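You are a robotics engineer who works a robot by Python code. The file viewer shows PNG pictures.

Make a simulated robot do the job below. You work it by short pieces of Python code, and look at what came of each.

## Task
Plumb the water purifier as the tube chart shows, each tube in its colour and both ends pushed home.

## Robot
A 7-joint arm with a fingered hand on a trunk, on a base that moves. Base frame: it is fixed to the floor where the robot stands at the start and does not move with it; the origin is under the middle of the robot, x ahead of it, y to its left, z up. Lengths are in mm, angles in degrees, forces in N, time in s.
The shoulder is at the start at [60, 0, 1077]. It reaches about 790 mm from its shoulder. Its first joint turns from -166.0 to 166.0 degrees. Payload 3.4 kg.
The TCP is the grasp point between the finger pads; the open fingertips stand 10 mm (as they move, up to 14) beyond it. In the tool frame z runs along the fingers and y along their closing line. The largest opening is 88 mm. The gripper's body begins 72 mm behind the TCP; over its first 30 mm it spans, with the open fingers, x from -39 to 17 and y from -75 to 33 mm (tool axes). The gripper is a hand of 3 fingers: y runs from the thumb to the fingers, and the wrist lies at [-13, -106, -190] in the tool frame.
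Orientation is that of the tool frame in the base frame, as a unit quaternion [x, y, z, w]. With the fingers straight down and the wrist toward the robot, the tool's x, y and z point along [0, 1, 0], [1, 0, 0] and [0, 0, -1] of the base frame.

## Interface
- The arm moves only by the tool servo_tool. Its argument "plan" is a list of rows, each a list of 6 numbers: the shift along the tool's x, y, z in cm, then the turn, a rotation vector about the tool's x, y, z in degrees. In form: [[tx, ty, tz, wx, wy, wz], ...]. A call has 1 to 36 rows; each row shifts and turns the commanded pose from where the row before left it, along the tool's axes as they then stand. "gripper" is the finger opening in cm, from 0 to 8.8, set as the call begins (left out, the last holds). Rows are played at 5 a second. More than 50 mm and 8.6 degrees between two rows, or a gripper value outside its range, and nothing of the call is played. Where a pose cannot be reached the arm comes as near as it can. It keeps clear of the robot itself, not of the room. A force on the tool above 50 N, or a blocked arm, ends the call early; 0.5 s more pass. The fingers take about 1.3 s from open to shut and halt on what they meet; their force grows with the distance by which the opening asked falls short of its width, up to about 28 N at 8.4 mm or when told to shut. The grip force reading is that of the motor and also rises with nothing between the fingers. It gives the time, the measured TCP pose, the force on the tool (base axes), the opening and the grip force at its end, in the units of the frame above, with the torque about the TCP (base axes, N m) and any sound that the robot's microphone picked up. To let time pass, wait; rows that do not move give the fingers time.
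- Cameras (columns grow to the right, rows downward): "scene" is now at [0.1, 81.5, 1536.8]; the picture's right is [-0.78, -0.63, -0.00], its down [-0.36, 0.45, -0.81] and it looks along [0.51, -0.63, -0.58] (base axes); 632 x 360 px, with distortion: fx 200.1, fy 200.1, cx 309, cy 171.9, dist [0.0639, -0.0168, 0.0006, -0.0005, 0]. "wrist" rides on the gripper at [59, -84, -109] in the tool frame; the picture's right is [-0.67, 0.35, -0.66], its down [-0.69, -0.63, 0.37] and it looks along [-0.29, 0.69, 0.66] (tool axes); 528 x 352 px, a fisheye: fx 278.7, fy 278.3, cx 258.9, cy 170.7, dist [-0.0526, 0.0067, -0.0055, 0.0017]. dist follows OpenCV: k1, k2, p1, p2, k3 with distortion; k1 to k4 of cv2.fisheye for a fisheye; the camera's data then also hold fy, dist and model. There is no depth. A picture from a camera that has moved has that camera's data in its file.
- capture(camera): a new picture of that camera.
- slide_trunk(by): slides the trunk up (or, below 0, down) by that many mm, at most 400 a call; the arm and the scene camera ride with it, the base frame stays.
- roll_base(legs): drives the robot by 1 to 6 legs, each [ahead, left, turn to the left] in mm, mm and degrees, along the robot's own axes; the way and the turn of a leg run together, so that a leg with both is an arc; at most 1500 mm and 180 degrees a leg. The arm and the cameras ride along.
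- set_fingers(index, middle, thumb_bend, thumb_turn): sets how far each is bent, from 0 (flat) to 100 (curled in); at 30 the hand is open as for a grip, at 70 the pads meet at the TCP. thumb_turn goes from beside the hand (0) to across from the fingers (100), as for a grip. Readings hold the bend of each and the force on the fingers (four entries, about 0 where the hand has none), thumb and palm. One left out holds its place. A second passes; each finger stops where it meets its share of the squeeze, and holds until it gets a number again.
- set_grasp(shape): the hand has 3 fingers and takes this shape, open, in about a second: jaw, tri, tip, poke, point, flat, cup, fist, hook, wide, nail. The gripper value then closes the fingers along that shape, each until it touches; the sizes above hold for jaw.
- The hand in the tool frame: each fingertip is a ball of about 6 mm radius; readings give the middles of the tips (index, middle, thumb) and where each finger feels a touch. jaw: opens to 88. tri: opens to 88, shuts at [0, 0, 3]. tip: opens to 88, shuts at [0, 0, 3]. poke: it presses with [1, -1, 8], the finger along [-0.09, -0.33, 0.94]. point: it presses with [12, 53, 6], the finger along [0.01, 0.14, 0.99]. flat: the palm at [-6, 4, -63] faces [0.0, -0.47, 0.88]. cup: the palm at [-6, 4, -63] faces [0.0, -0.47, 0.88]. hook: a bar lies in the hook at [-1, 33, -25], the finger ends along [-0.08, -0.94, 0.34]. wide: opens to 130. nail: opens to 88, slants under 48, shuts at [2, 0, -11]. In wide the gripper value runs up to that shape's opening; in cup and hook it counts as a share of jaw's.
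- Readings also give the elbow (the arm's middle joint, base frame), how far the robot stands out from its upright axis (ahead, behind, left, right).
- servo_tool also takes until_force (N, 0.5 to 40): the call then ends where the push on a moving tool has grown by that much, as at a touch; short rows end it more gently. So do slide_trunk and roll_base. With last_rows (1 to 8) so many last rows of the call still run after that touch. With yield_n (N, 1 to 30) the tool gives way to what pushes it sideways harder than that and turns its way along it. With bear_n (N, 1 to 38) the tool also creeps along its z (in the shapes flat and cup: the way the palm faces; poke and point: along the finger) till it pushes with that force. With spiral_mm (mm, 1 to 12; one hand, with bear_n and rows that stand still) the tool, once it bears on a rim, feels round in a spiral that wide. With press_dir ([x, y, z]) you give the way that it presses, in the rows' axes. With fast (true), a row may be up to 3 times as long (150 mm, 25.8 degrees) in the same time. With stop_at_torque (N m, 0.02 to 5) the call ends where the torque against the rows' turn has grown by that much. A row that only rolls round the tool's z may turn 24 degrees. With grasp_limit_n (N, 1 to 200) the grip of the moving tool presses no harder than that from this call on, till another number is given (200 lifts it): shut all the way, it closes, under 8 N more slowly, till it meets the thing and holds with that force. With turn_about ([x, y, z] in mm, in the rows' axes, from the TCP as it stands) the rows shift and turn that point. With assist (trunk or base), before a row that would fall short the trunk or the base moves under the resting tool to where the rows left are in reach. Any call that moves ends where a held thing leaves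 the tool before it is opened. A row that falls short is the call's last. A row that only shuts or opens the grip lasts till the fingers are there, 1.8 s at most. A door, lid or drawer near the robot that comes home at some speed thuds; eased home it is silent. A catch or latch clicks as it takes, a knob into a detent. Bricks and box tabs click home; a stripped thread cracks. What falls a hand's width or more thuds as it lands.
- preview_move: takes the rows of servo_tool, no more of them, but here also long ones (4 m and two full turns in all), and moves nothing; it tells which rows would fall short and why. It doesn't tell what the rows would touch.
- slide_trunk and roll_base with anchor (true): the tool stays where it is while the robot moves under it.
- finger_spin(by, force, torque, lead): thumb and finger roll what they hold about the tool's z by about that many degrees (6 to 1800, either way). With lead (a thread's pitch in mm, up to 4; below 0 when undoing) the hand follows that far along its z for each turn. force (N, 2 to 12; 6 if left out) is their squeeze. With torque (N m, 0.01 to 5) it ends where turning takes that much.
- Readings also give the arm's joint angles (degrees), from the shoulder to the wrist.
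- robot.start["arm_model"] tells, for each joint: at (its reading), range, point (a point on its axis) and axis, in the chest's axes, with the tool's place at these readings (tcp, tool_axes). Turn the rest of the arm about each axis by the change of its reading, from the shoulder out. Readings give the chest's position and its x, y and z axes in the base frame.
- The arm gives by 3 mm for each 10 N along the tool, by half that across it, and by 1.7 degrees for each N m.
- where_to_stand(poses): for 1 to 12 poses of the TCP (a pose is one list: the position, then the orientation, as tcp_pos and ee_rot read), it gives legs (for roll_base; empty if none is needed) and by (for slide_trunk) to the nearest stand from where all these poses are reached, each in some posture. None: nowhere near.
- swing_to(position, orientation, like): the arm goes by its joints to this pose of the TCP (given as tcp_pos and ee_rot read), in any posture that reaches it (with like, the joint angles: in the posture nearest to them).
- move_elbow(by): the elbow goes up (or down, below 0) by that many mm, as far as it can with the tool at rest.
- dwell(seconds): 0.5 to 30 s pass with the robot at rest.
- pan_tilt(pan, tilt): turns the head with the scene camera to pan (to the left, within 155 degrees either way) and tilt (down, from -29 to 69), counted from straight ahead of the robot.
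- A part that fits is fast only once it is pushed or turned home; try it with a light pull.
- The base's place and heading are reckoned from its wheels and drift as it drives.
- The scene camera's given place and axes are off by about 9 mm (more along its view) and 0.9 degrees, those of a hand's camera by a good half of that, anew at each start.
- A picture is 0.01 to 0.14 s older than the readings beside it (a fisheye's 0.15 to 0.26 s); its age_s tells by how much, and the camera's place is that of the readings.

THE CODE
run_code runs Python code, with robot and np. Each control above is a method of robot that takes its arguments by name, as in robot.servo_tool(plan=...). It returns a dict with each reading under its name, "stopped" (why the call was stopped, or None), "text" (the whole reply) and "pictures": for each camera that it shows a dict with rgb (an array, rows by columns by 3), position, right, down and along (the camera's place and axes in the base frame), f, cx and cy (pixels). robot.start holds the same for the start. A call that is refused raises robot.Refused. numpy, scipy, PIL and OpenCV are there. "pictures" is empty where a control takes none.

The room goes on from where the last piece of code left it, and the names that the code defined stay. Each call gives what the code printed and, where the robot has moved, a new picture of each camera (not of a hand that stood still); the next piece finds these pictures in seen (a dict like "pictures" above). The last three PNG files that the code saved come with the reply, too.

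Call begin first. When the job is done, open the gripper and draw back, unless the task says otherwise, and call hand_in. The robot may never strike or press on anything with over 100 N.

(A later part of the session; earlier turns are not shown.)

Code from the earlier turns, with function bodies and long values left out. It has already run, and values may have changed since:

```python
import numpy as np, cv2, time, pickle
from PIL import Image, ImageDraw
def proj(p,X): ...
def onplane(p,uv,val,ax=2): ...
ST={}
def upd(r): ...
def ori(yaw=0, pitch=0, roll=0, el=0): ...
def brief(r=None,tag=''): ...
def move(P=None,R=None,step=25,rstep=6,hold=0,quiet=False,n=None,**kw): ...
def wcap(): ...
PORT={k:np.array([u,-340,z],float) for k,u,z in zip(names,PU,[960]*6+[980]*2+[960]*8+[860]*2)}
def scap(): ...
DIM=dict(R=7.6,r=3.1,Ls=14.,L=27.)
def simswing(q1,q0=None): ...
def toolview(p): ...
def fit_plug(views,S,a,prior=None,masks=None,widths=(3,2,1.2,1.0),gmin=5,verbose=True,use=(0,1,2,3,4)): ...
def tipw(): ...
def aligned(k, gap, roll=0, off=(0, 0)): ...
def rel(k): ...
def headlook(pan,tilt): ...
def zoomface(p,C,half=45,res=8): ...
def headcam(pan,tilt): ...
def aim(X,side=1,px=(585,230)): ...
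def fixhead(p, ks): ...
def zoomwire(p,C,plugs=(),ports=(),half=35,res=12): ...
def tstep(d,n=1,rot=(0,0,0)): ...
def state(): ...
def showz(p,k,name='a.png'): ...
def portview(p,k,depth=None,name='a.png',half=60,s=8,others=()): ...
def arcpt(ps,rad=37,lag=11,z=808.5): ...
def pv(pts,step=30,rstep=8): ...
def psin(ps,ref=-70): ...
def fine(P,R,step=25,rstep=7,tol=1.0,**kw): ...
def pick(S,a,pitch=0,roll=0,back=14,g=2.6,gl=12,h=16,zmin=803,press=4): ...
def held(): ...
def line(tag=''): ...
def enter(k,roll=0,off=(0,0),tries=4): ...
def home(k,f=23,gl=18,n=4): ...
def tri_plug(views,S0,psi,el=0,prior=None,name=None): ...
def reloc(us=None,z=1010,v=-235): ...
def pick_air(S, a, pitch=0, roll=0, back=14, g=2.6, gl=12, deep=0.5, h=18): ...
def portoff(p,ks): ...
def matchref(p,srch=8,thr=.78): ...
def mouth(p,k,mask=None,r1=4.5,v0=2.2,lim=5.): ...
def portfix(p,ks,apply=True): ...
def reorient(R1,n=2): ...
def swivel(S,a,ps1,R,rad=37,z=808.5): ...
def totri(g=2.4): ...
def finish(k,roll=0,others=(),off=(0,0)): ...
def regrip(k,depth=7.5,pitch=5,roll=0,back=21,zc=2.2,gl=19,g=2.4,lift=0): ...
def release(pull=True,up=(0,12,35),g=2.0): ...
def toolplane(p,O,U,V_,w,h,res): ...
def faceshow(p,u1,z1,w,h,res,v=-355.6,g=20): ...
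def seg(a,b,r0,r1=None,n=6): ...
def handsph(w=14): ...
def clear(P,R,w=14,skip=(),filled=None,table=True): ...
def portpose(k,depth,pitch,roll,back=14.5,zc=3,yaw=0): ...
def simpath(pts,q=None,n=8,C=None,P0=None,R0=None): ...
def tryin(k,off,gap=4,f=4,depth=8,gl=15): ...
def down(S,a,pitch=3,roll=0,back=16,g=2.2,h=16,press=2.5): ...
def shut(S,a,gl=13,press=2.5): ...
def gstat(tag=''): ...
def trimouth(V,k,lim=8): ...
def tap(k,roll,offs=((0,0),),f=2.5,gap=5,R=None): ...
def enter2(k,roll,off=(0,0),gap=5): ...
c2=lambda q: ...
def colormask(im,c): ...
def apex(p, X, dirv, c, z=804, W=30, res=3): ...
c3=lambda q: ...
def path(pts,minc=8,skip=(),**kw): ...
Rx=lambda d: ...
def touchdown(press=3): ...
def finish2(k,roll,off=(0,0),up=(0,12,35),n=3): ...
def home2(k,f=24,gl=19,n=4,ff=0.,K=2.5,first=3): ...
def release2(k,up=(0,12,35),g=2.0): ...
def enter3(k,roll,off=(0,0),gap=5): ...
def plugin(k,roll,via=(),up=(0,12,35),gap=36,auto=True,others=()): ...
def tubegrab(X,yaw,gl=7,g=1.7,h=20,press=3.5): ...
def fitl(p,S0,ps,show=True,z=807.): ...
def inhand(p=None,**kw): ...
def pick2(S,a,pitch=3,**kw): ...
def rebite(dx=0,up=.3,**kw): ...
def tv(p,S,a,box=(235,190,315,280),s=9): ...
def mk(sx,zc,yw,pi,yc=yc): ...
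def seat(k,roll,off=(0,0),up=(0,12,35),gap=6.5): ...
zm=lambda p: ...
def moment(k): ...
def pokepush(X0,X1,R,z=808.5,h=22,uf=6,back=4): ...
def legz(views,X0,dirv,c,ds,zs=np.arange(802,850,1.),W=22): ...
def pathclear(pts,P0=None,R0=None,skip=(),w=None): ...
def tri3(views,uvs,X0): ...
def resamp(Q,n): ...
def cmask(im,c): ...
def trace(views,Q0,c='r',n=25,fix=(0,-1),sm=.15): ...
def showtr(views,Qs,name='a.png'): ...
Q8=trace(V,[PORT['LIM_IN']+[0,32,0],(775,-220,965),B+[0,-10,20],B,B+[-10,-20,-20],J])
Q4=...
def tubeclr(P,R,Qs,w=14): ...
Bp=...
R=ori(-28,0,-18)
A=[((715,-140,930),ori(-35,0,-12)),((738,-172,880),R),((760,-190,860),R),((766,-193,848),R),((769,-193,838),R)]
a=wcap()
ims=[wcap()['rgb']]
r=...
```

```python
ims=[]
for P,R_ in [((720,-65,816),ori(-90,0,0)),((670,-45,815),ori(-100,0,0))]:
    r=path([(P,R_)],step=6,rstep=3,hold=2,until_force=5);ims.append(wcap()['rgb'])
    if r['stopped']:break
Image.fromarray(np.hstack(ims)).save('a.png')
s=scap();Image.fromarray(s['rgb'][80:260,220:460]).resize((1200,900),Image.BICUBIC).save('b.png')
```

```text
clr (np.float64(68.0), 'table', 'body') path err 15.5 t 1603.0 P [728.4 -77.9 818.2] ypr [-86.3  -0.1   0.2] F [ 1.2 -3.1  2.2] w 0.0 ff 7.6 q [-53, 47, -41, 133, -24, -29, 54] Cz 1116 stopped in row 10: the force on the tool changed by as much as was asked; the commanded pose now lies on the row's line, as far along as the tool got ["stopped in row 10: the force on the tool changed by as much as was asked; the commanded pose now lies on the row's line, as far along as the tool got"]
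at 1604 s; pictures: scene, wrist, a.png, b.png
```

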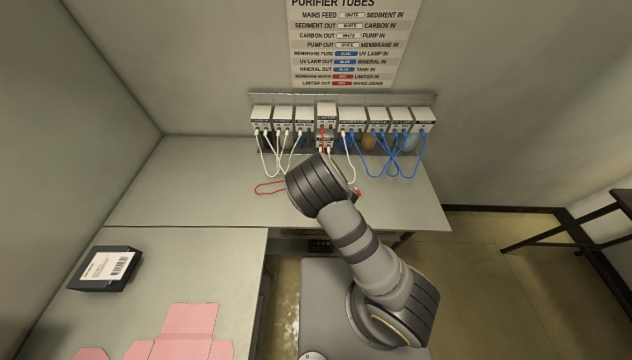

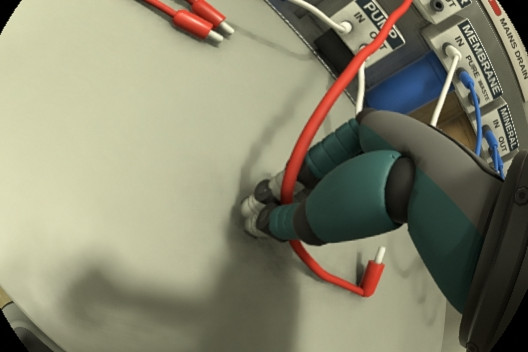

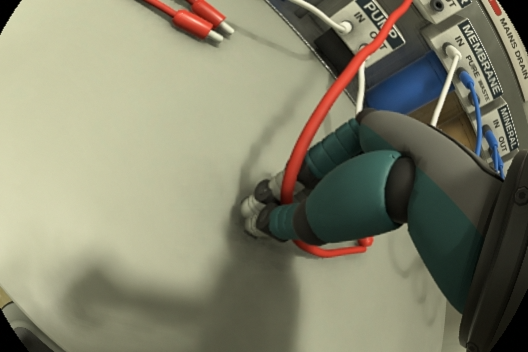

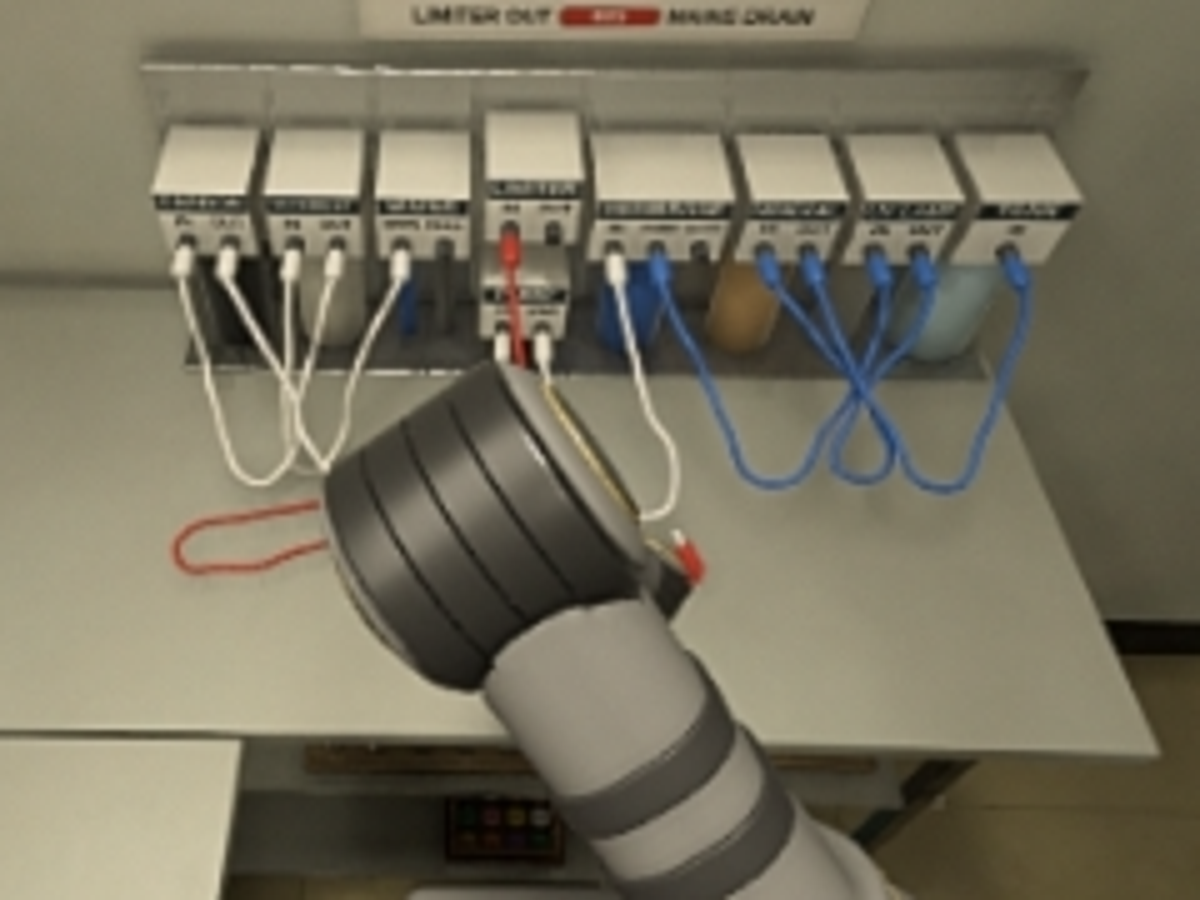

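```python
T8=PORT['LIM_IN']+[0,32,0]
Cp=[((712,-85,850),ori(-105,0,0)),((680,-72,890),ori(-125,-5,0)),((640,-70,940),ori(-140,-5,0))]
Dp=[((600,-55,960),ori(-138,0,0)),((540,-50,965),ori(-132,0,0)),((490,-45,965),ori(-125,0,0))]
print([round(np.linalg.norm(np.array(P)-T8)) for P,_ in Cp+Dp]);simpath(Cp+Dp)
ims=[]
if pv(Cp+Dp):
  for P,R_ in Cp:
    r=path([(P,R_)],step=7,rstep=4,hold=2,until_force=5);ims.append(wcap()['rgb'])
    if r['stopped']:break
Image.fromarray(np.hstack(ims)).save('a.png')
s=scap();Image.fromarray(s['rgb'][80:260,220:460]).resize((1200,900),Image.BICUBIC).save('b.png')
```

```text
[265, 269, 276, 307, 348, 387]
[712. -85. 850.] q [-60  42 -46 133 -13 -13  60] maxstep 2 err 0.0 elbow [ 807.  183. 1295.] wrist [ 727.   21. 1040.]
[680. -72. 890.] q [-70  35 -58 138  -4  -2  66] maxstep 2 err 0.0 elbow [ 797.  214. 1318.] wrist [ 717.   31. 1078.]
[640. -70. 940.] q [-80  32 -75 137  -2  13  69] maxstep 2 err 0.2 elbow [ 789.  241. 1332.] wrist [ 702.   21. 1128.]
[600. -55. 960.] q [-83  27 -84 138  -8  16  62] maxstep 1 err 0.1 elbow [ 768.  248. 1346.] wrist [ 670.   25. 1150.]
[540. -50. 965.] q [-72  17 -87 140 -17   8  50] maxstep 2 err 0.2 elbow [ 716.  239. 1364.] wrist [ 601.   37. 1155.]
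[490. -45. 965.] q [-40   6 -67 138 -24   3  36] maxstep 8 err 0.2 elbow [ 655.  241. 1373.] wrist [ 540.   49. 1155.]
every row is in reach
clr (np.float64(76.5), 'table', 'body') path err 1.1 t 1606.5 P [711.8 -84.  850.4] ypr [-104.2   -0.1    0.1] F [ 0.9 -0.6  0.6] w 0.0 ff 7.9 q [-59, 41, -45, 133, -14, -13, 59] Cz 1116  
clr (99,) path err 0.9 t 1609.5 P [679.4 -72.  889.4] ypr [-125.5   -5.    -0.1] F [ 0.1 -0.1 -0.3] w 0.0 ff 7.9 q [-70, 36, -58, 137, -2, -2, 65] Cz 1116  
clr (99,) path err 0.9 t 1612.7 P [640.7 -69.5 940. ] ypr [-140.2   -5.1   -0.2] F [ 1.6 -0.8  0.2] w 0.0 ff 8.6 q [-80, 33, -75, 136, 0, 13, 68] Cz 1116
at 1613 s; pictures: scene, wrist, a.png, b.png
```

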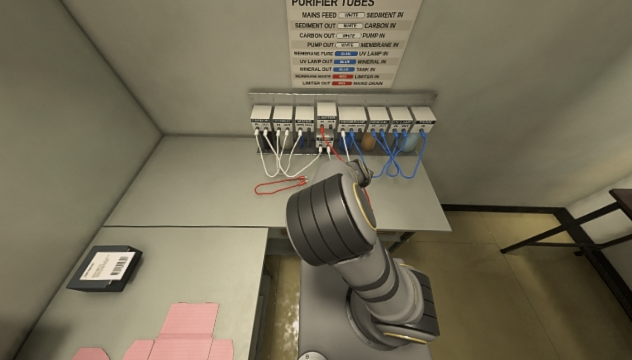

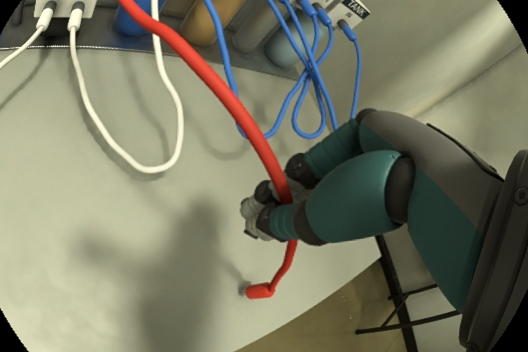

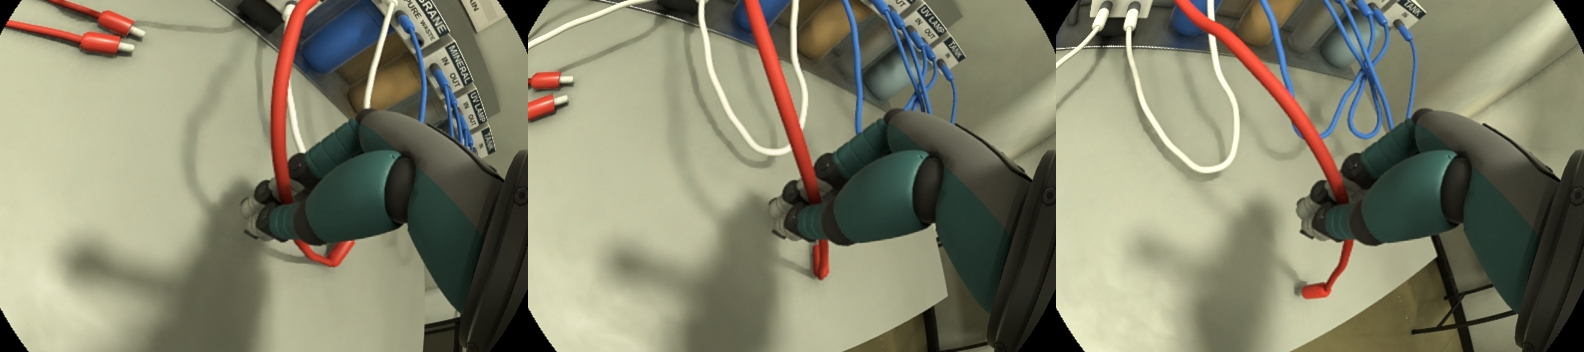

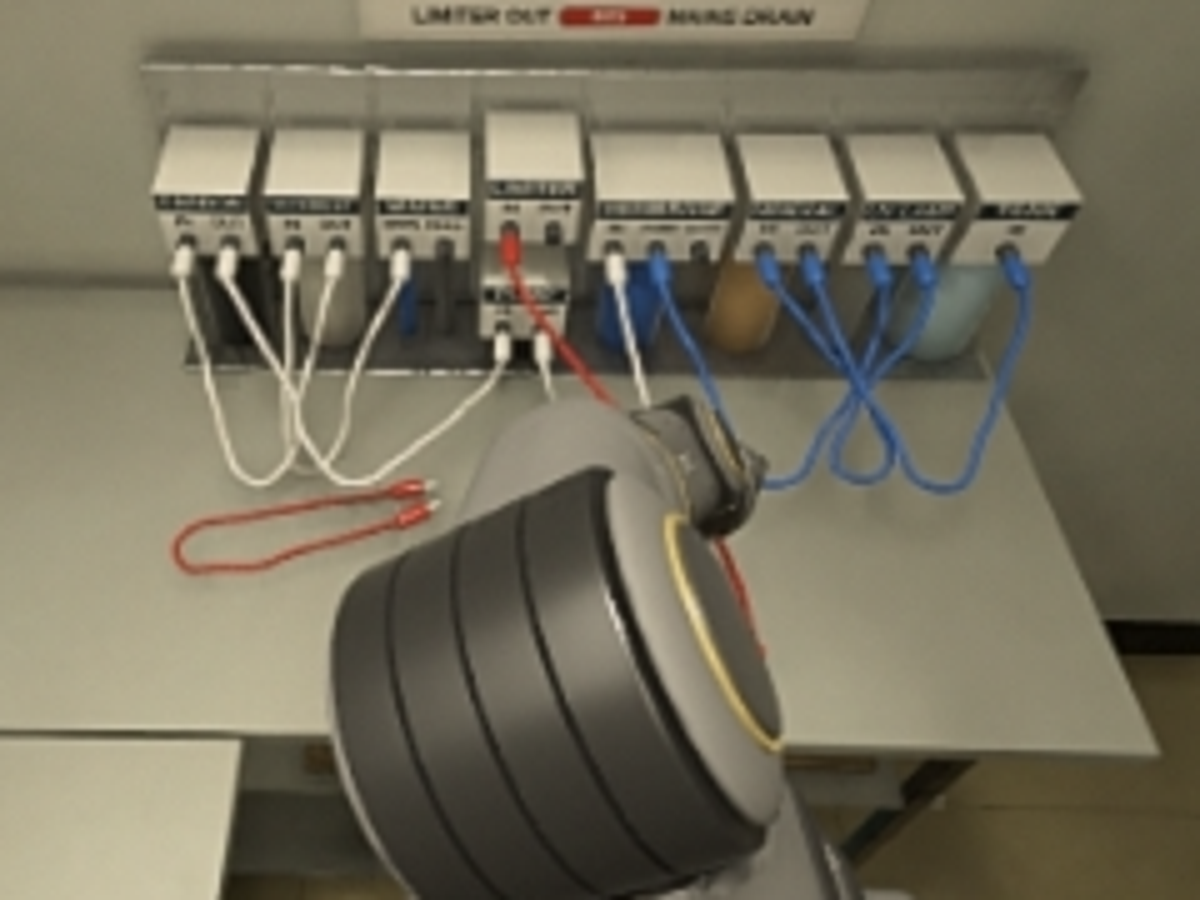

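```python
ims=[]
for P,R_ in [((600,-55,950),ori(-142,-10,0)),((565,-45,950),ori(-140,-10,0)),((535,-40,950),ori(-138,-10,0))]:
    r=path([(P,R_)],step=5,rstep=4,hold=2,until_force=4);ims.append(wcap()['rgb']);print(np.linalg.norm(ST['P']-T8))
    if r['stopped']:break
Image.fromarray(np.hstack(ims)).save('a.png')
```

```text
clr (99,) path err 27.4 t 1614.4 P [624.9 -65.4 945.1] ypr [-140.5   -7.4    0.3] F [ 2.1 -2.7 -1.3] w 0.0 ff 7.6 q [-80, 29, -78, 139, -1, 10, 66] Cz 1116 stopped in row 6: the force on the tool changed by as much as was asked; the commanded pose now lies on the row's line, as far along as the tool got ["stopped in row 6: the force on the tool changed by as much as was asked; the commanded pose now lies on the row's line, as far along as the tool got"]
286.3410892364022
at 1615 s; pictures: scene, wrist, a.png
```

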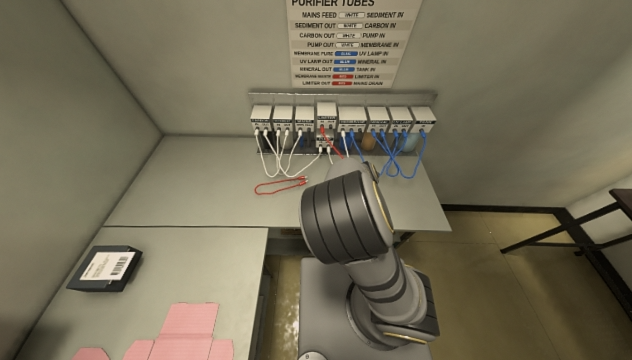

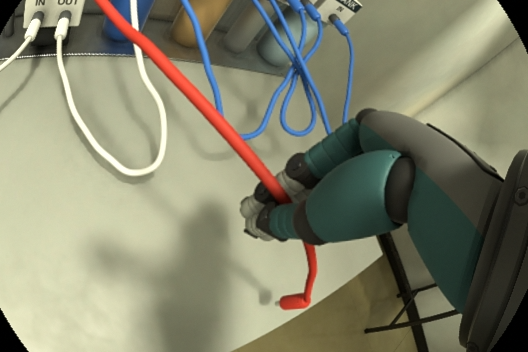

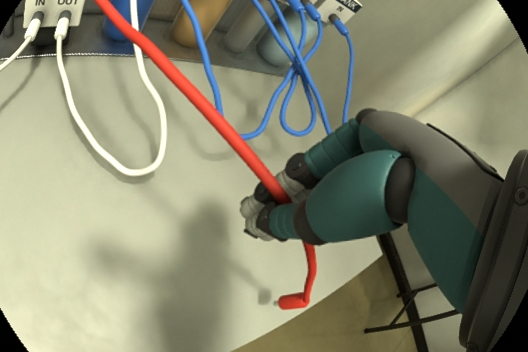

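```python
move(ST['P']+[4,-6,0],step=4,quiet=True);brief()
r=upd(robot.servo_tool(plan=[[0]*6]*4,gripper=.35));brief(r);gstat();ims=[wcap()['rgb']]
for P,R_ in [((600,-55,950),ori(-142,-10,0))]:
    r=path([(P,R_)],step=5,rstep=4,hold=2,until_force=4);ims.append(wcap()['rgb']);print(np.linalg.norm(ST['P']-T8))
Image.fromarray(np.hstack(ims)).save('a.png')
```

```text
t 1615.5 P [627.3 -70.5 943.5] ypr [-141.1   -7.8   -0.1] F [-0.1 -0.8  0.3] w 0.0 ff 7.7 q [-79, 30, -77, 138, 0, 10, 66] Cz 1116  
 t 1617.1 P [627.5 -70.4 943.6] ypr [-141.1   -7.9   -0. ] F [-0.2 -0.3 -0.2] w 4.9 ff 0.1 q [-79, 30, -77, 138, 0, 10, 66] Cz 1116  
 w 4.9 tips [[7.4, 8.3, 4.0], [-8.2, 8.8, 2.8], [-0.4, -8.5, 1.8]] dz [] ff [0.0, 0.0] 0.0
clr (99,) path err 1.7 t 1619.6 P [601.  -55.1 948.7] ypr [-141.8   -9.9    0.2] F [-0.1  0.3 -0.7] w 4.5 ff 0.1 q [-81, 26, -84, 143, -2, 6, 64] Cz 1116  
307.44043700532825
at 1620 s; pictures: scene, wrist, a.png
```

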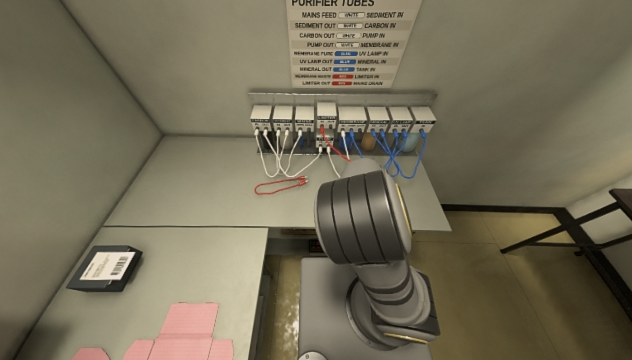

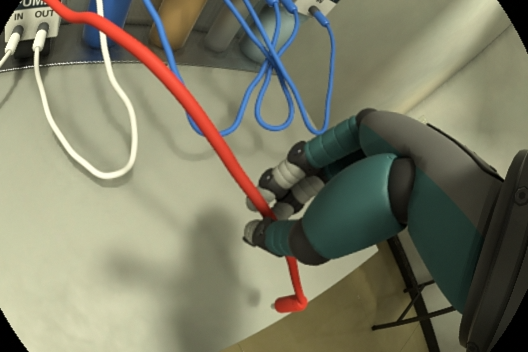

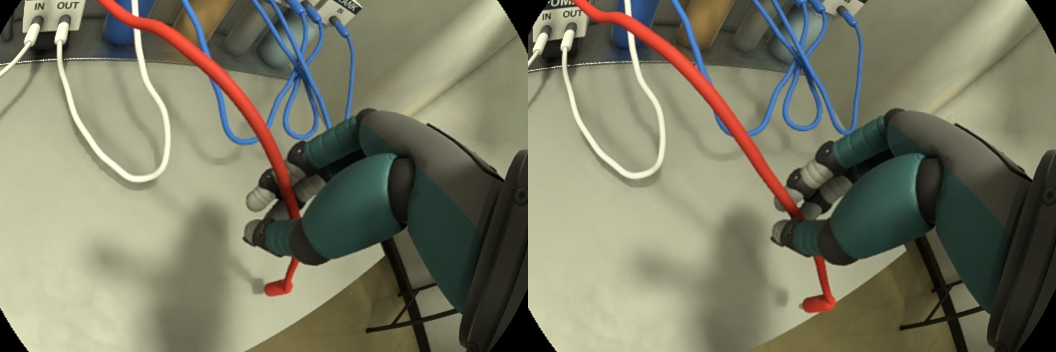

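```python
import inspect
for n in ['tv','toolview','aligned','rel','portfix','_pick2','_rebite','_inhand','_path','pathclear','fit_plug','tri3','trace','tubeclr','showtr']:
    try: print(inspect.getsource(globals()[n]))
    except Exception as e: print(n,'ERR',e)
print(ST['P'],ST['C'],ST['F'])
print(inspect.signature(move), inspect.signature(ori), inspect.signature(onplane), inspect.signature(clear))
p=wcap();s=scap()
Image.fromarray(p['rgb']).resize((1056,704),Image.BICUBIC).save('a.png');Image.fromarray(s['rgb']).resize((1264,720),Image.BICUBIC).save('b.png')
```

```text
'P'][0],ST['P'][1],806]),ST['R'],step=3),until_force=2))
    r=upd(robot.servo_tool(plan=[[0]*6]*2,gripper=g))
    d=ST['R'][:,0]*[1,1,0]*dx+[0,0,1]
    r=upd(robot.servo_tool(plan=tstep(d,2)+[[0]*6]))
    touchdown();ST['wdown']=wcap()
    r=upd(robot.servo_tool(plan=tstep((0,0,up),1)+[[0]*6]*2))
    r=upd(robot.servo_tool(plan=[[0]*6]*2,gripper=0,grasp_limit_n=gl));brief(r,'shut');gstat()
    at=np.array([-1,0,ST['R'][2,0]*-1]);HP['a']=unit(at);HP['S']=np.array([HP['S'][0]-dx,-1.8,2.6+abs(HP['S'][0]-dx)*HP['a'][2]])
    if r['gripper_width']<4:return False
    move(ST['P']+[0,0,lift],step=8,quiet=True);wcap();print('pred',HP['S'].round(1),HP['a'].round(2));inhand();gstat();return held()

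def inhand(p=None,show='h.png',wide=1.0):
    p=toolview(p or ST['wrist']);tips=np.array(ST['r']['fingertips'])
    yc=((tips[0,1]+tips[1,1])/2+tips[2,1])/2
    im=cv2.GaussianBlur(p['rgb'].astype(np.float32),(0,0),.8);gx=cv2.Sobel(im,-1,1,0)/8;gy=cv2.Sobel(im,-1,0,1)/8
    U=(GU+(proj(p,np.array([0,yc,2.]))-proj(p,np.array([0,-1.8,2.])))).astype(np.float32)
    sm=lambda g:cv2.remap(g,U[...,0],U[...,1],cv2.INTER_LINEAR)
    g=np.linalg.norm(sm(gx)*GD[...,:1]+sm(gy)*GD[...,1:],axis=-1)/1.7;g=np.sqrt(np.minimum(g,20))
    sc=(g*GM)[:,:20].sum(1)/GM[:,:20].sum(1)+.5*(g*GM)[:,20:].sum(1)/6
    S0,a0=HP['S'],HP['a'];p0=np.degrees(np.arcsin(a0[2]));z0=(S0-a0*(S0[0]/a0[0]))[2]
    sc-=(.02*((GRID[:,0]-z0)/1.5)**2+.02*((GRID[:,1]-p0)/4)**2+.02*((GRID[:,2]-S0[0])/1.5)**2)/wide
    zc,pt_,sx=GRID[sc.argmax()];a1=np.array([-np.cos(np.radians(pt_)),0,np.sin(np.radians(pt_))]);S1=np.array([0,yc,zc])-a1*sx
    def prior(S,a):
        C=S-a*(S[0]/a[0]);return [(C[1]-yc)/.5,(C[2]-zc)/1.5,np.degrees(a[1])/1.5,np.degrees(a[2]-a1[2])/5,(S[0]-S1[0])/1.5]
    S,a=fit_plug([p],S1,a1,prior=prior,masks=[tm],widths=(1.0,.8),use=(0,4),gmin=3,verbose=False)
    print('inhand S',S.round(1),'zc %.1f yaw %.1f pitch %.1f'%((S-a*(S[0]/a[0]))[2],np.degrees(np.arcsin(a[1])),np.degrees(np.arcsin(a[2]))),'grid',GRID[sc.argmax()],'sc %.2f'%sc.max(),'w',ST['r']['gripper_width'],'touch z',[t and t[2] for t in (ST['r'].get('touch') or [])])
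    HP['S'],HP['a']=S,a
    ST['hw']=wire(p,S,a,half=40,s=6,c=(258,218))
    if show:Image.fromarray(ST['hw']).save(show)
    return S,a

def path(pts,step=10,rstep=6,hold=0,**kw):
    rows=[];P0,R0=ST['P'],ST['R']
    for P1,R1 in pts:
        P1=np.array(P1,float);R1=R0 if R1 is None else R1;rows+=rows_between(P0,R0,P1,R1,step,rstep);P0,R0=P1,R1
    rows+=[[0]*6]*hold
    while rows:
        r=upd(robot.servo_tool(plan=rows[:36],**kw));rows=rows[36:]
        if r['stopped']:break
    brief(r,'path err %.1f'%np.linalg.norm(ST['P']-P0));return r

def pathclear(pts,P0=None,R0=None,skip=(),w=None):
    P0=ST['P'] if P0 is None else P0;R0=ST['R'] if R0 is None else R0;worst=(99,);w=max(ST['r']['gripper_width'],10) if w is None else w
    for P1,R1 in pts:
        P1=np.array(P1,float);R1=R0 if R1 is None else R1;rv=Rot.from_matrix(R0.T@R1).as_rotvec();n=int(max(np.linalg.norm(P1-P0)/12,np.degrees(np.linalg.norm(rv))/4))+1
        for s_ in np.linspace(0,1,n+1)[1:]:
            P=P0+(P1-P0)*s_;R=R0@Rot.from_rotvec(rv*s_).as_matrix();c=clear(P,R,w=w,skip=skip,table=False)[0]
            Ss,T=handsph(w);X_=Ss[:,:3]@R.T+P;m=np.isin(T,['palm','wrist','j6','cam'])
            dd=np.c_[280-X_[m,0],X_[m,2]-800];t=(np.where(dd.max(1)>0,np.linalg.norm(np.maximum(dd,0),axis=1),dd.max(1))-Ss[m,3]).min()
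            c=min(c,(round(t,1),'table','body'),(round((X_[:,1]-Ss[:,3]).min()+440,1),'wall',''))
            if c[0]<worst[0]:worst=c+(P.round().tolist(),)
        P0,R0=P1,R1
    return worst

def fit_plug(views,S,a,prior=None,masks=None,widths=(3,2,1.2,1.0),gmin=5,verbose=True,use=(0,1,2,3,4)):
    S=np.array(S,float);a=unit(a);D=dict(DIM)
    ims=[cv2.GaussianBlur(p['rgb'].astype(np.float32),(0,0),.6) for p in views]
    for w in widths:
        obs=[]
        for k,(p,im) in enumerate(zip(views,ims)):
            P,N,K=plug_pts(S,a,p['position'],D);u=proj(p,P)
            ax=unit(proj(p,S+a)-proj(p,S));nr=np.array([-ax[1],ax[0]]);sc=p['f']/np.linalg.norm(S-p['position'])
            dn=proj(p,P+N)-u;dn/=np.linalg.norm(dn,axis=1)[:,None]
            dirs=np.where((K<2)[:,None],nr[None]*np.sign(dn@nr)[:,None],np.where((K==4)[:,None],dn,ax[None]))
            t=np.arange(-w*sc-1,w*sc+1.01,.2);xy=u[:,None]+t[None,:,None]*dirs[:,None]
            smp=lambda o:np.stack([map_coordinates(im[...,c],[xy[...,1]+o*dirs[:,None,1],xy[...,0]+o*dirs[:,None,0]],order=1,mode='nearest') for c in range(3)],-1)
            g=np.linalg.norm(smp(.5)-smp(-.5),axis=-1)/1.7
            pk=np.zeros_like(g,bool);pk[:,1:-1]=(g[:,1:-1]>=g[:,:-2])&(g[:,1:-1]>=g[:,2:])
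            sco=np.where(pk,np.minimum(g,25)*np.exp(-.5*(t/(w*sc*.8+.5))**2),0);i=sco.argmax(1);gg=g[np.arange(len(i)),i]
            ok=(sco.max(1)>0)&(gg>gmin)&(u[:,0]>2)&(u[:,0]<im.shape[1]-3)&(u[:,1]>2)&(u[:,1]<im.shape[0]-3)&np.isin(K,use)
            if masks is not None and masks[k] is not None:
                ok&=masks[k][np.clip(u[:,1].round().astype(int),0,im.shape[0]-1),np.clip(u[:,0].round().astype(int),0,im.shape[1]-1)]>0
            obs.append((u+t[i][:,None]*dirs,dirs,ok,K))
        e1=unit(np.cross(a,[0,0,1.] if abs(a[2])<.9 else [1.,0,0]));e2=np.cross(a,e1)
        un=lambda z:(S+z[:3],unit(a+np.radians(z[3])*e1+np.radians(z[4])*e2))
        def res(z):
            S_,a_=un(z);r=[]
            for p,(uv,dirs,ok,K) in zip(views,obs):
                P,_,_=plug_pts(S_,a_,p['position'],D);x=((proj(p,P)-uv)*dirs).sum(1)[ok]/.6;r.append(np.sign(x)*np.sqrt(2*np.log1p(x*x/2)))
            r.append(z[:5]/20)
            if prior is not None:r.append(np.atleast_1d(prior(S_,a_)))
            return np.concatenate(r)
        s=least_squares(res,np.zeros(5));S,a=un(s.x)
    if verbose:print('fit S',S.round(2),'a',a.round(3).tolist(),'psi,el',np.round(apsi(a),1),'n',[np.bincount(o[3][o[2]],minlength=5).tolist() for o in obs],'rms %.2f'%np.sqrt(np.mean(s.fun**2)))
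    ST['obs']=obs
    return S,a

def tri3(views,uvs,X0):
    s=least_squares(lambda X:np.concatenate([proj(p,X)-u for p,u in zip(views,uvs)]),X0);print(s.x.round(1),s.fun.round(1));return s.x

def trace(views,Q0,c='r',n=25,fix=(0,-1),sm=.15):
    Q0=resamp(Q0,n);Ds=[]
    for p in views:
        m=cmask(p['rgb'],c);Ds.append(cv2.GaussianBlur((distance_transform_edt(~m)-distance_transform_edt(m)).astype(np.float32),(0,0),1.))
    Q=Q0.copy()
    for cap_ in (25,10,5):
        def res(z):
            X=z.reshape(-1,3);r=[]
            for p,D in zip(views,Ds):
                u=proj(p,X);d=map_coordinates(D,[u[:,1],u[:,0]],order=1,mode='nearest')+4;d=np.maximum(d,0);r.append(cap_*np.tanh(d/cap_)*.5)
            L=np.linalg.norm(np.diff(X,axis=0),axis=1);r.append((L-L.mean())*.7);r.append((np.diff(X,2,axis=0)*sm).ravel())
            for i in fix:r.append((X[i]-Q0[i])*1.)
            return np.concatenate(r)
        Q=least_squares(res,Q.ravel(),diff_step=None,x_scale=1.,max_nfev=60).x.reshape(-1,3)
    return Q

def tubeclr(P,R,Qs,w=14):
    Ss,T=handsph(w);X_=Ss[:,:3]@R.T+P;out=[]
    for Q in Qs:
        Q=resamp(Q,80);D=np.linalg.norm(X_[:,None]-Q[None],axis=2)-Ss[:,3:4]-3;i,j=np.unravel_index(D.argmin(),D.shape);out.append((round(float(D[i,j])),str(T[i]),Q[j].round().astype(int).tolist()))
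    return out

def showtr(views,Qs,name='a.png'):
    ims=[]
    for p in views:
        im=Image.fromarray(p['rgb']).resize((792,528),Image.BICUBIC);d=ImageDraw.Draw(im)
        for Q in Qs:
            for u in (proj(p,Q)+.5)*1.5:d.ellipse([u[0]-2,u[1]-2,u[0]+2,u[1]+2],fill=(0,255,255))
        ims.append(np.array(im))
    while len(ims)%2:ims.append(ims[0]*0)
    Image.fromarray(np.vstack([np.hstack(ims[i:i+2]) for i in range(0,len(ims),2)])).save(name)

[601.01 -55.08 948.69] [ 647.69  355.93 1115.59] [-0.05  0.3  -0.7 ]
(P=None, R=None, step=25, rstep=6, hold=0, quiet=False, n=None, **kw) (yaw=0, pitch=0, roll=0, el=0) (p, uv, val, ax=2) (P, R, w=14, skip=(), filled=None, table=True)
at 1620 s; pictures: a.png, b.png
```

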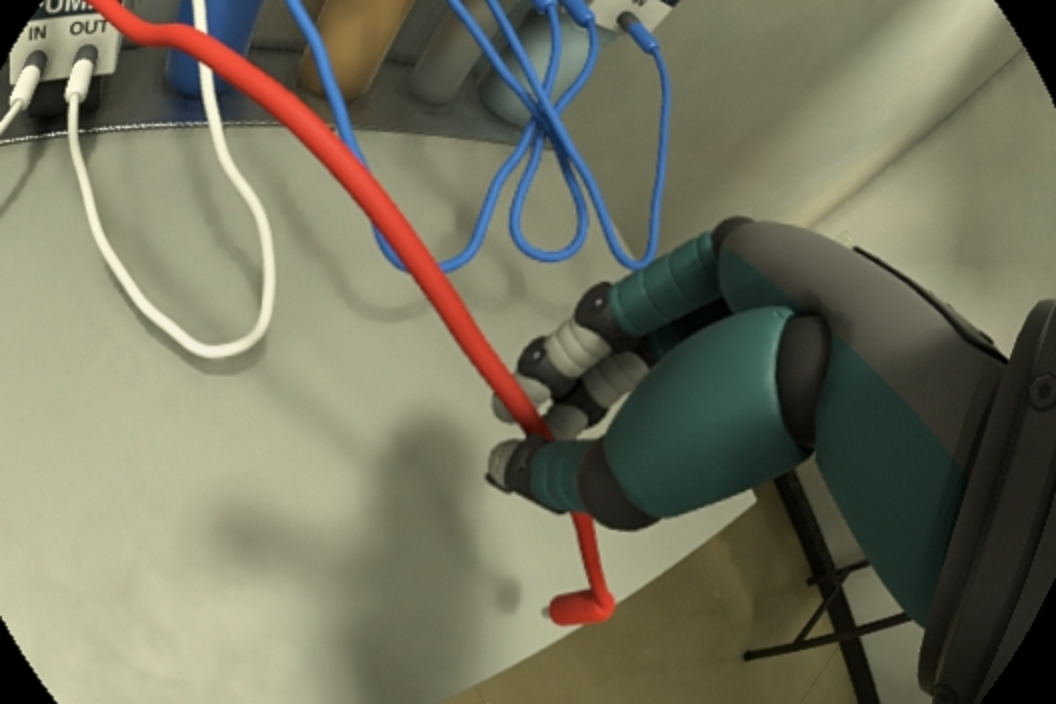

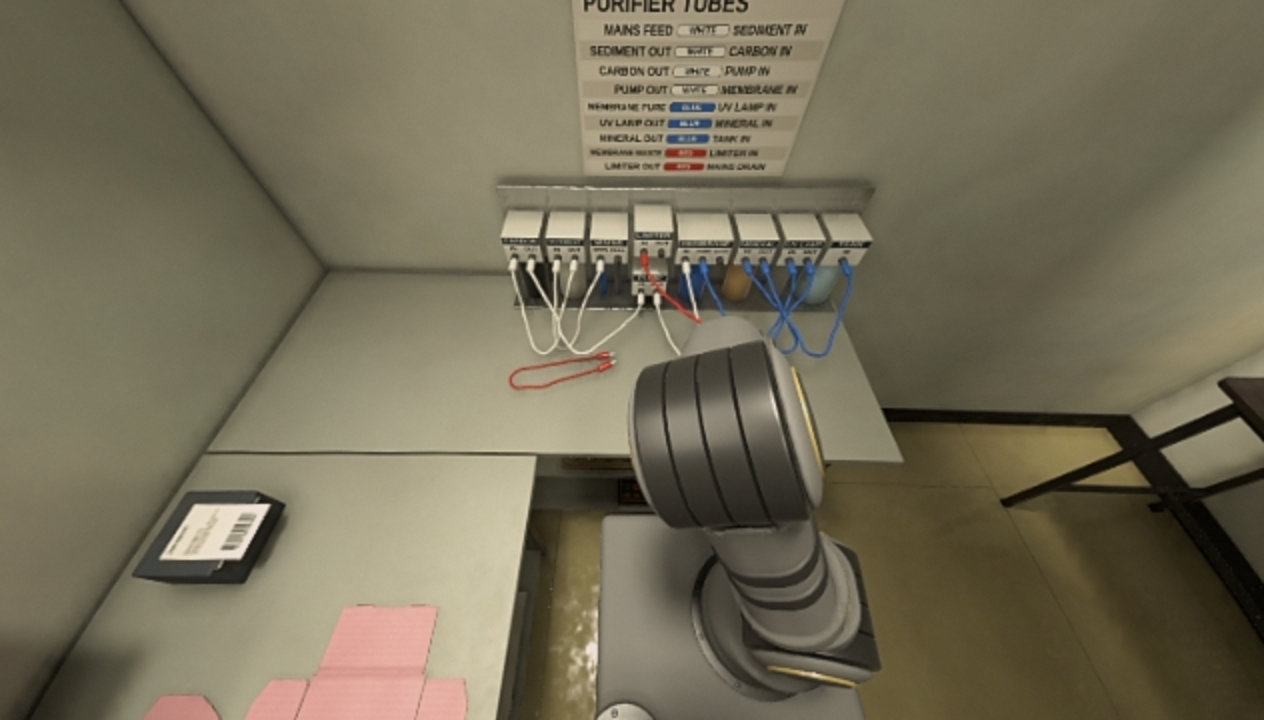

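```python
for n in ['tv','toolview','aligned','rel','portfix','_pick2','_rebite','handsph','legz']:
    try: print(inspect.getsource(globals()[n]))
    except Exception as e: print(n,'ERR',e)
np.set_printoptions(precision=2,suppress=True)
print(ST['R']);print(ori(0,0,0));print(ori(-90,0,0));print(ori(0,10,0));print(ori(0,0,10));print(ori(0,0,0,10));print(DIM)
print(ST['r']['fingertips'])
```

```text
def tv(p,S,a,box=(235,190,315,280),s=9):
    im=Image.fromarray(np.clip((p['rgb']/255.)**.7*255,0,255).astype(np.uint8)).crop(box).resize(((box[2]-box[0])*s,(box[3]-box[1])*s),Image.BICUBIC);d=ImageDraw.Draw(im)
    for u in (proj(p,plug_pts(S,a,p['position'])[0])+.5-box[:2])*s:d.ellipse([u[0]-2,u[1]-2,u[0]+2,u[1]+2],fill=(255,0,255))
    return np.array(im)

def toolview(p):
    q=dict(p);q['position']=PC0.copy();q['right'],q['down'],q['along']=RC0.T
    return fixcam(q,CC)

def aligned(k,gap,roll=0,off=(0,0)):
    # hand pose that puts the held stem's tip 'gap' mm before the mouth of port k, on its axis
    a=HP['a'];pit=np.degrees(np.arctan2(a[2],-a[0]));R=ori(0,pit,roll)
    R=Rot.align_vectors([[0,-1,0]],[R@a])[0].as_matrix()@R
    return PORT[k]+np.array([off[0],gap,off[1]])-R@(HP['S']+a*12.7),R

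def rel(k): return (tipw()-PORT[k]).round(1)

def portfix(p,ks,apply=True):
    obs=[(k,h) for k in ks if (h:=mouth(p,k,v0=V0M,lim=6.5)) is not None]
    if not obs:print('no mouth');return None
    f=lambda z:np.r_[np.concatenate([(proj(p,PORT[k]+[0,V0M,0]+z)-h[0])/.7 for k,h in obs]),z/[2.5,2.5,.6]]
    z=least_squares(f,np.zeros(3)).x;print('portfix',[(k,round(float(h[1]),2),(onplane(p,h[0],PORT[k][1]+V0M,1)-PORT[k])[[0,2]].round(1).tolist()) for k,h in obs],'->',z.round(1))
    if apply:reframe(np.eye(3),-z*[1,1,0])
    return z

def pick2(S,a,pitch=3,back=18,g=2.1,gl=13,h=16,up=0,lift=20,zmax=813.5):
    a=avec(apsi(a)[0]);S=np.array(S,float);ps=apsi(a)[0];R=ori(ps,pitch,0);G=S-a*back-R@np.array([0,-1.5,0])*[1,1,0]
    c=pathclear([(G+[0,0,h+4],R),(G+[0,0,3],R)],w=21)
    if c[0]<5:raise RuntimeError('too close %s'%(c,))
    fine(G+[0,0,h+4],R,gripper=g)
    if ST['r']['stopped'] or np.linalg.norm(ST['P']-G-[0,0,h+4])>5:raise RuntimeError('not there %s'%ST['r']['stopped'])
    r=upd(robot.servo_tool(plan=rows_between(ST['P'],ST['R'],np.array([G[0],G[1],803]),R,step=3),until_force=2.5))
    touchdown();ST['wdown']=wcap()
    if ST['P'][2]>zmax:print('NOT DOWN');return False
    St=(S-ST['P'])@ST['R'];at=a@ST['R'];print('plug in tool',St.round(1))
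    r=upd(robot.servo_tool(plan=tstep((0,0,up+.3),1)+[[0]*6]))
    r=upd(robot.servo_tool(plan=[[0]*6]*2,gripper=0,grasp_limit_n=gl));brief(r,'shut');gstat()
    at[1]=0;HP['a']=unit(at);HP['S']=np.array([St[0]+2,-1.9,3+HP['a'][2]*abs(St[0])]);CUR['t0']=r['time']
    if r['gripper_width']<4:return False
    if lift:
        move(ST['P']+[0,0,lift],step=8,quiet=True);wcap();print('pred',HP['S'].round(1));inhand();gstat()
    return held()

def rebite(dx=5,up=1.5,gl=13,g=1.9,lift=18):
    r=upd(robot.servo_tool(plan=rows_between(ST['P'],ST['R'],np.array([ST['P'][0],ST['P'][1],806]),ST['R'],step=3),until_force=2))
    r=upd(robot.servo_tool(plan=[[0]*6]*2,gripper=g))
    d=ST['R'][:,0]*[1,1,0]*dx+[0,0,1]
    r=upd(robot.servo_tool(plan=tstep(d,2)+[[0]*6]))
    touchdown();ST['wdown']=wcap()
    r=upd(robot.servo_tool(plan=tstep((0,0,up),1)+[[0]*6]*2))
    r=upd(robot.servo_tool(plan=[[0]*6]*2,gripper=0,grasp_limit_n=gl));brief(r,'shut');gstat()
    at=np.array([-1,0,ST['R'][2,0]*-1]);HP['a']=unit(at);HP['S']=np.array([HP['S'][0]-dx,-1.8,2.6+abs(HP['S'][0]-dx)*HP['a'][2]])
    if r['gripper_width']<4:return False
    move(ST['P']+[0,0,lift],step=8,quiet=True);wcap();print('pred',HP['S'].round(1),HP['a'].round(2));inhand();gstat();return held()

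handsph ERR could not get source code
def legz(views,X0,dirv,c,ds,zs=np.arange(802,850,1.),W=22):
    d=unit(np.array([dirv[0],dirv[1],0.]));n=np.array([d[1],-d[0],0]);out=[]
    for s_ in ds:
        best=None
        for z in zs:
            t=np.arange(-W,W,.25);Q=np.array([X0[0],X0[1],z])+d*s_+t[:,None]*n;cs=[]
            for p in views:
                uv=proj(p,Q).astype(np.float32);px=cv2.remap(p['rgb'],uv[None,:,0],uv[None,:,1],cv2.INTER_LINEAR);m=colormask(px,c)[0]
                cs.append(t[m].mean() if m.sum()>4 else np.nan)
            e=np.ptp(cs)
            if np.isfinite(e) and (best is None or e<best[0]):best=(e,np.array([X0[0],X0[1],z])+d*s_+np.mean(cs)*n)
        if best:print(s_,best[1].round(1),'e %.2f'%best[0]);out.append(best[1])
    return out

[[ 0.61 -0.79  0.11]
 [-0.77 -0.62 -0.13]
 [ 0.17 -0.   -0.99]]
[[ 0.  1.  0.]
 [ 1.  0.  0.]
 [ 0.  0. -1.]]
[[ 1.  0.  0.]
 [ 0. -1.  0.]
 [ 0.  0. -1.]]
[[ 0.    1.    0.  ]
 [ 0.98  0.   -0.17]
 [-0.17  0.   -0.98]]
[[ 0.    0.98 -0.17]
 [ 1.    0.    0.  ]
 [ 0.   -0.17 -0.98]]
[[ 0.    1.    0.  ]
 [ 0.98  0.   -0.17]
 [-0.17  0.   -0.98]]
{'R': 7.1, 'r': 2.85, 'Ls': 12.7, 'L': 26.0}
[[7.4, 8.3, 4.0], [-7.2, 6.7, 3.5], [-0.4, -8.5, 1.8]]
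at 1620 s; pictures: none, as the robot has not moved
```

```python
print(T8)
ims=[]
for P,a_ in [((565,-45,950),(-140,-10,0)),((535,-40,950),(-137,-10,0))]:
    pv([(P,ori(*a_))])
    path([(P,ori(*a_))],step=10,hold=2,until_force=3.5)
    print('d',np.linalg.norm(ST['P']-T8).round(),ST['F'],ST['r']['stopped'],ST['r']['gripper_width'])
    ims.append(wcap()['rgb'])
    if ST['r']['stopped']:break
Image.fromarray(np.vstack(ims)).resize((792,528*len(ims)),Image.BICUBIC).save('a.png')
```

```text
[ 773.4 -307.7  980.1]
every row is in reach
clr (99,) path err 1.7 t 1621.9 P [564.5 -45.5 951.5] ypr [-140.2   -9.9    0. ] F [ 0.4 -1.6 -0.3] w 5.2 ff 0.0 q [-77, 20, -88, 145, -7, 1, 58] Cz 1116  
d 336.0 [ 0.37 -1.56 -0.3 ] None 5.2
every row is in reach
clr (99,) path err 14.8 t 1623.8 P [549.6 -42.2 950.1] ypr [-138.1  -10.    -0.3] F [ 1.6 -2.9 -0.5] w 3.6 ff 0.2 q [-71, 16, -87, 145, -11, -1, 54] Cz 1116 stopped in row 4: the force on the tool changed by as much as was asked; the commanded pose now lies on the row's line, as far along as the tool got ["stopped in row 4: the force on the tool changed by as much as was asked; the commanded pose now lies on the row's line, as far along as the tool got"]
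d 349.0 [ 1.61 -2.87 -0.5 ] stopped in row 4: the force on the tool changed by as much as was asked; the commanded pose now lies on the row's line, as far along as the tool got 3.6
at 1624 s; pictures: scene, wrist, a.png
```

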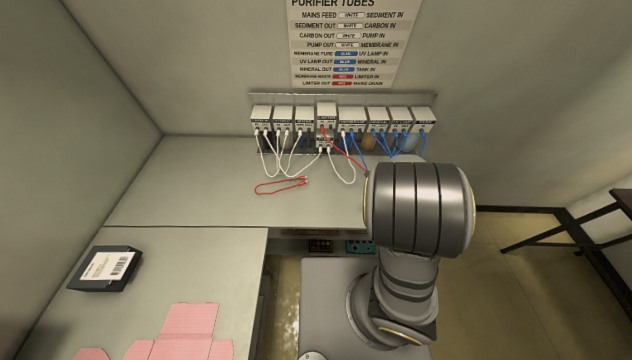

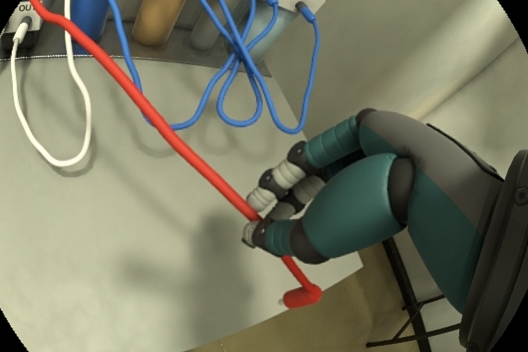

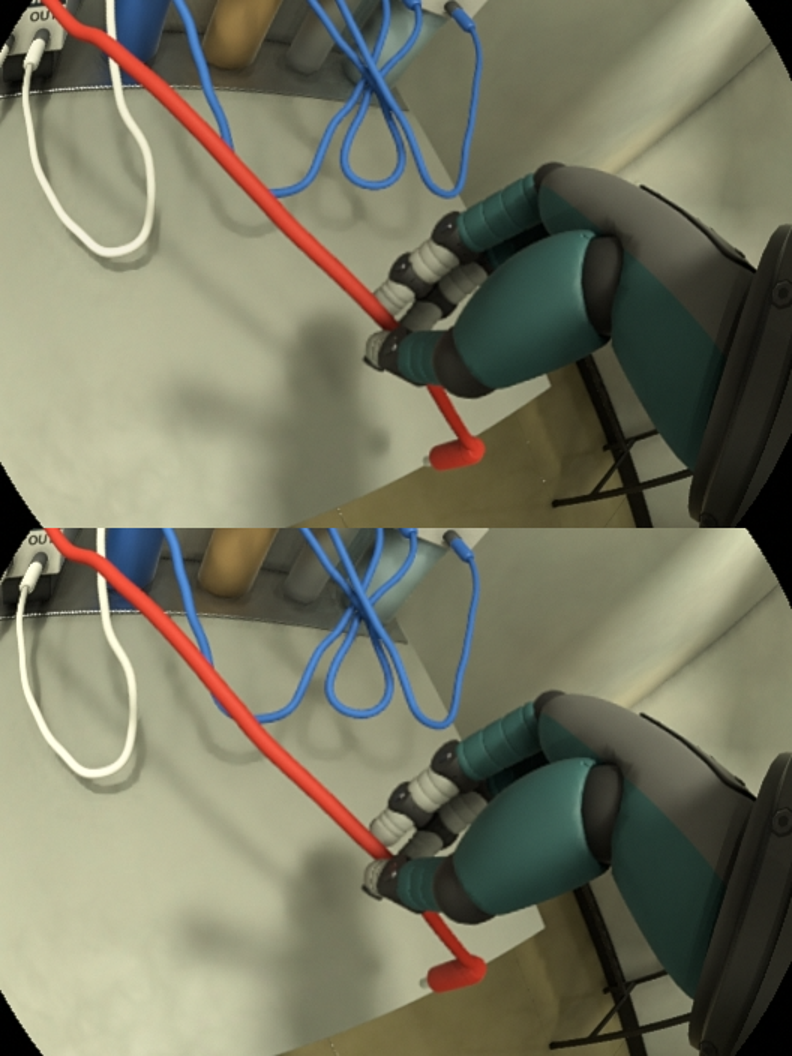

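```python
gstat();print(ST['r'].get('touch'),ST['r']['finger forces'],ST['r'].get('finger_bend'), [k for k in ST['r']])
p=wcap();tp=toolview(ST['wrist'])
box=(200,150,360,330);s=5
im=Image.fromarray(np.clip((p['rgb']/255.)**.7*255,0,255).astype(np.uint8)).crop(box).resize(((box[2]-box[0])*s,(box[3]-box[1])*s),Image.BICUBIC);d=ImageDraw.Draw(im)
for z,c in ((3,(255,255,0)),(-3,(0,255,255)),(-10,(255,0,255))):
    for x in range(-60,41,10):
        u=(proj(tp,np.array([x,-.5,z],float))+.5-box[:2])*s;d.ellipse([u[0]-2,u[1]-2,u[0]+2,u[1]+2],fill=c)
im.save('a.png')
```

```text
w 3.6 tips [[8.7, 7.2, 2.8], [-8.6, 7.9, 3.9], [0.0, -8.7, 1.7]] dz [] ff [0.0, 0.0] 0.1
None [0.0, 0.0, 0.1, 0.0, 0.1, 0.0] None ['stopped', 'text', 'time', 'tcp_pos', 'ee_rot', 'force', 'wrist_torque', 'gripper_width', 'finger_force', 'shape', 'bend', 'finger forces', 'fingertips', 'joint angles', 'elbow', "joints allow a turn about the tool's z of", 'trunk travel left (down, up)', 'robot x, y, heading', 'stands out', 'chest position', 'chest axes', 'head pan, tilt', 'stops so far', 'stopped in row 4', 'pictures']
at 1625 s; pictures: a.png
```

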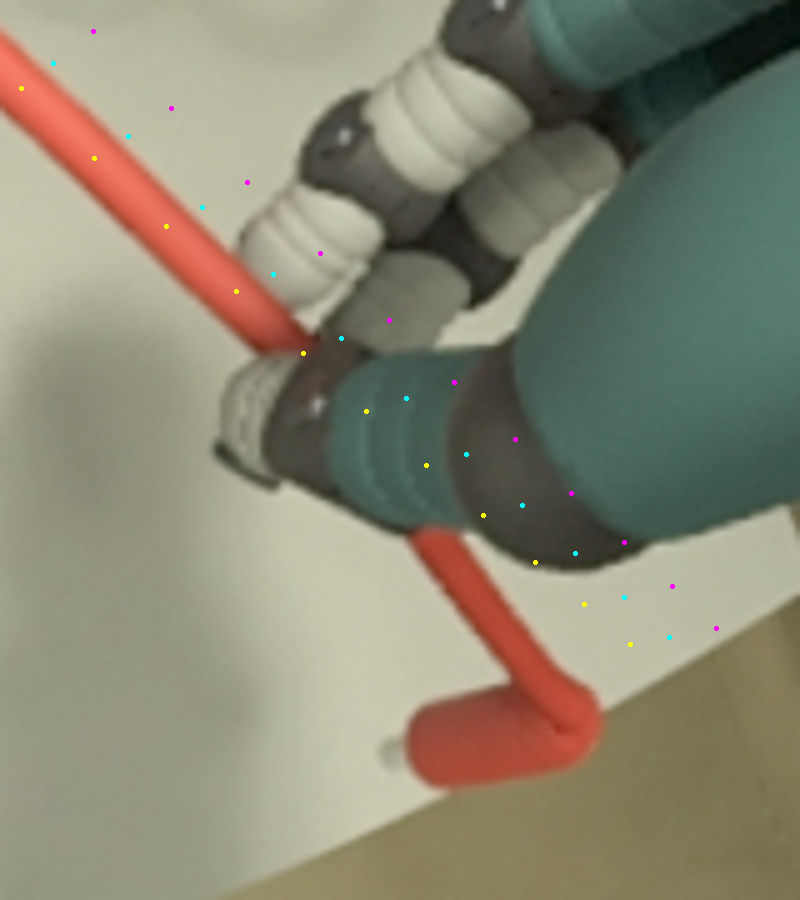

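```python
def ringview(name='a.png',box=(180,130,380,340),s=4,p=None):
    p=p or wcap();tp=toolview(ST['wrist'])
    im=Image.fromarray(np.clip((p['rgb']/255.)**.7*255,0,255).astype(np.uint8)).crop(box).resize(((box[2]-box[0])*s,(box[3]-box[1])*s),Image.BICUBIC);d=ImageDraw.Draw(im)
    for z,c in ((3,(255,255,0)),(-3,(0,255,255))):
        for x in range(-60,41,10):
            u=(proj(tp,np.array([x,-.5,z],float))+.5-box[:2])*s;d.ellipse([u[0]-2,u[1]-2,u[0]+2,u[1]+2],fill=c)
    if name:im.save(name)
    return np.array(im)
ims=[]
for P,a_ in [((553,-47,922),(-139,0,0)),((542,-42,920),(-139,0,0))]:
    pv([(P,ori(*a_))])
    path([(P,ori(*a_))],step=8,hold=2,until_force=3.0)
    print('d',np.linalg.norm(ST['P']-T8).round(),ST['F'],(ST['r']['stopped'] or '')[:30],ST['r']['gripper_width'])
    ims.append(ringview(None))
    if ST['r']['stopped']:break
Image.fromarray(np.hstack(ims)).save('a.png')
```

```text
every row is in reach
clr (99,) path err 1.8 t 1626.9 P [552.5 -48.7 921.8] ypr [-138.6   -0.1   -0.1] F [ 0.9 -0.5 -0.4] w 4.4 ff 0.1 q [-60, 29, -70, 140, -7, 4, 57] Cz 1116  
d 345.0 [ 0.89 -0.46 -0.4 ]  4.4
every row is in reach
clr (99,) path err 7.9 t 1628.5 P [548.6 -45.8 922.1] ypr [-138.6   -0.1   -0.1] F [ 1.9 -2.   0.1] w 4.3 ff 5.1 q [-60, 28, -70, 140, -7, 3, 56] Cz 1116 stopped in row 3: the force on the tool changed by as much as was asked; the commanded pose now lies on the row's line, as far along as the tool got ["stopped in row 3: the force on the tool changed by as much as was asked; the commanded pose now lies on the row's line, as far along as the tool got"]
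d 350.0 [ 1.87 -2.01  0.1 ] stopped in row 3: the force on 4.3
at 1629 s; pictures: scene, wrist, a.png
```

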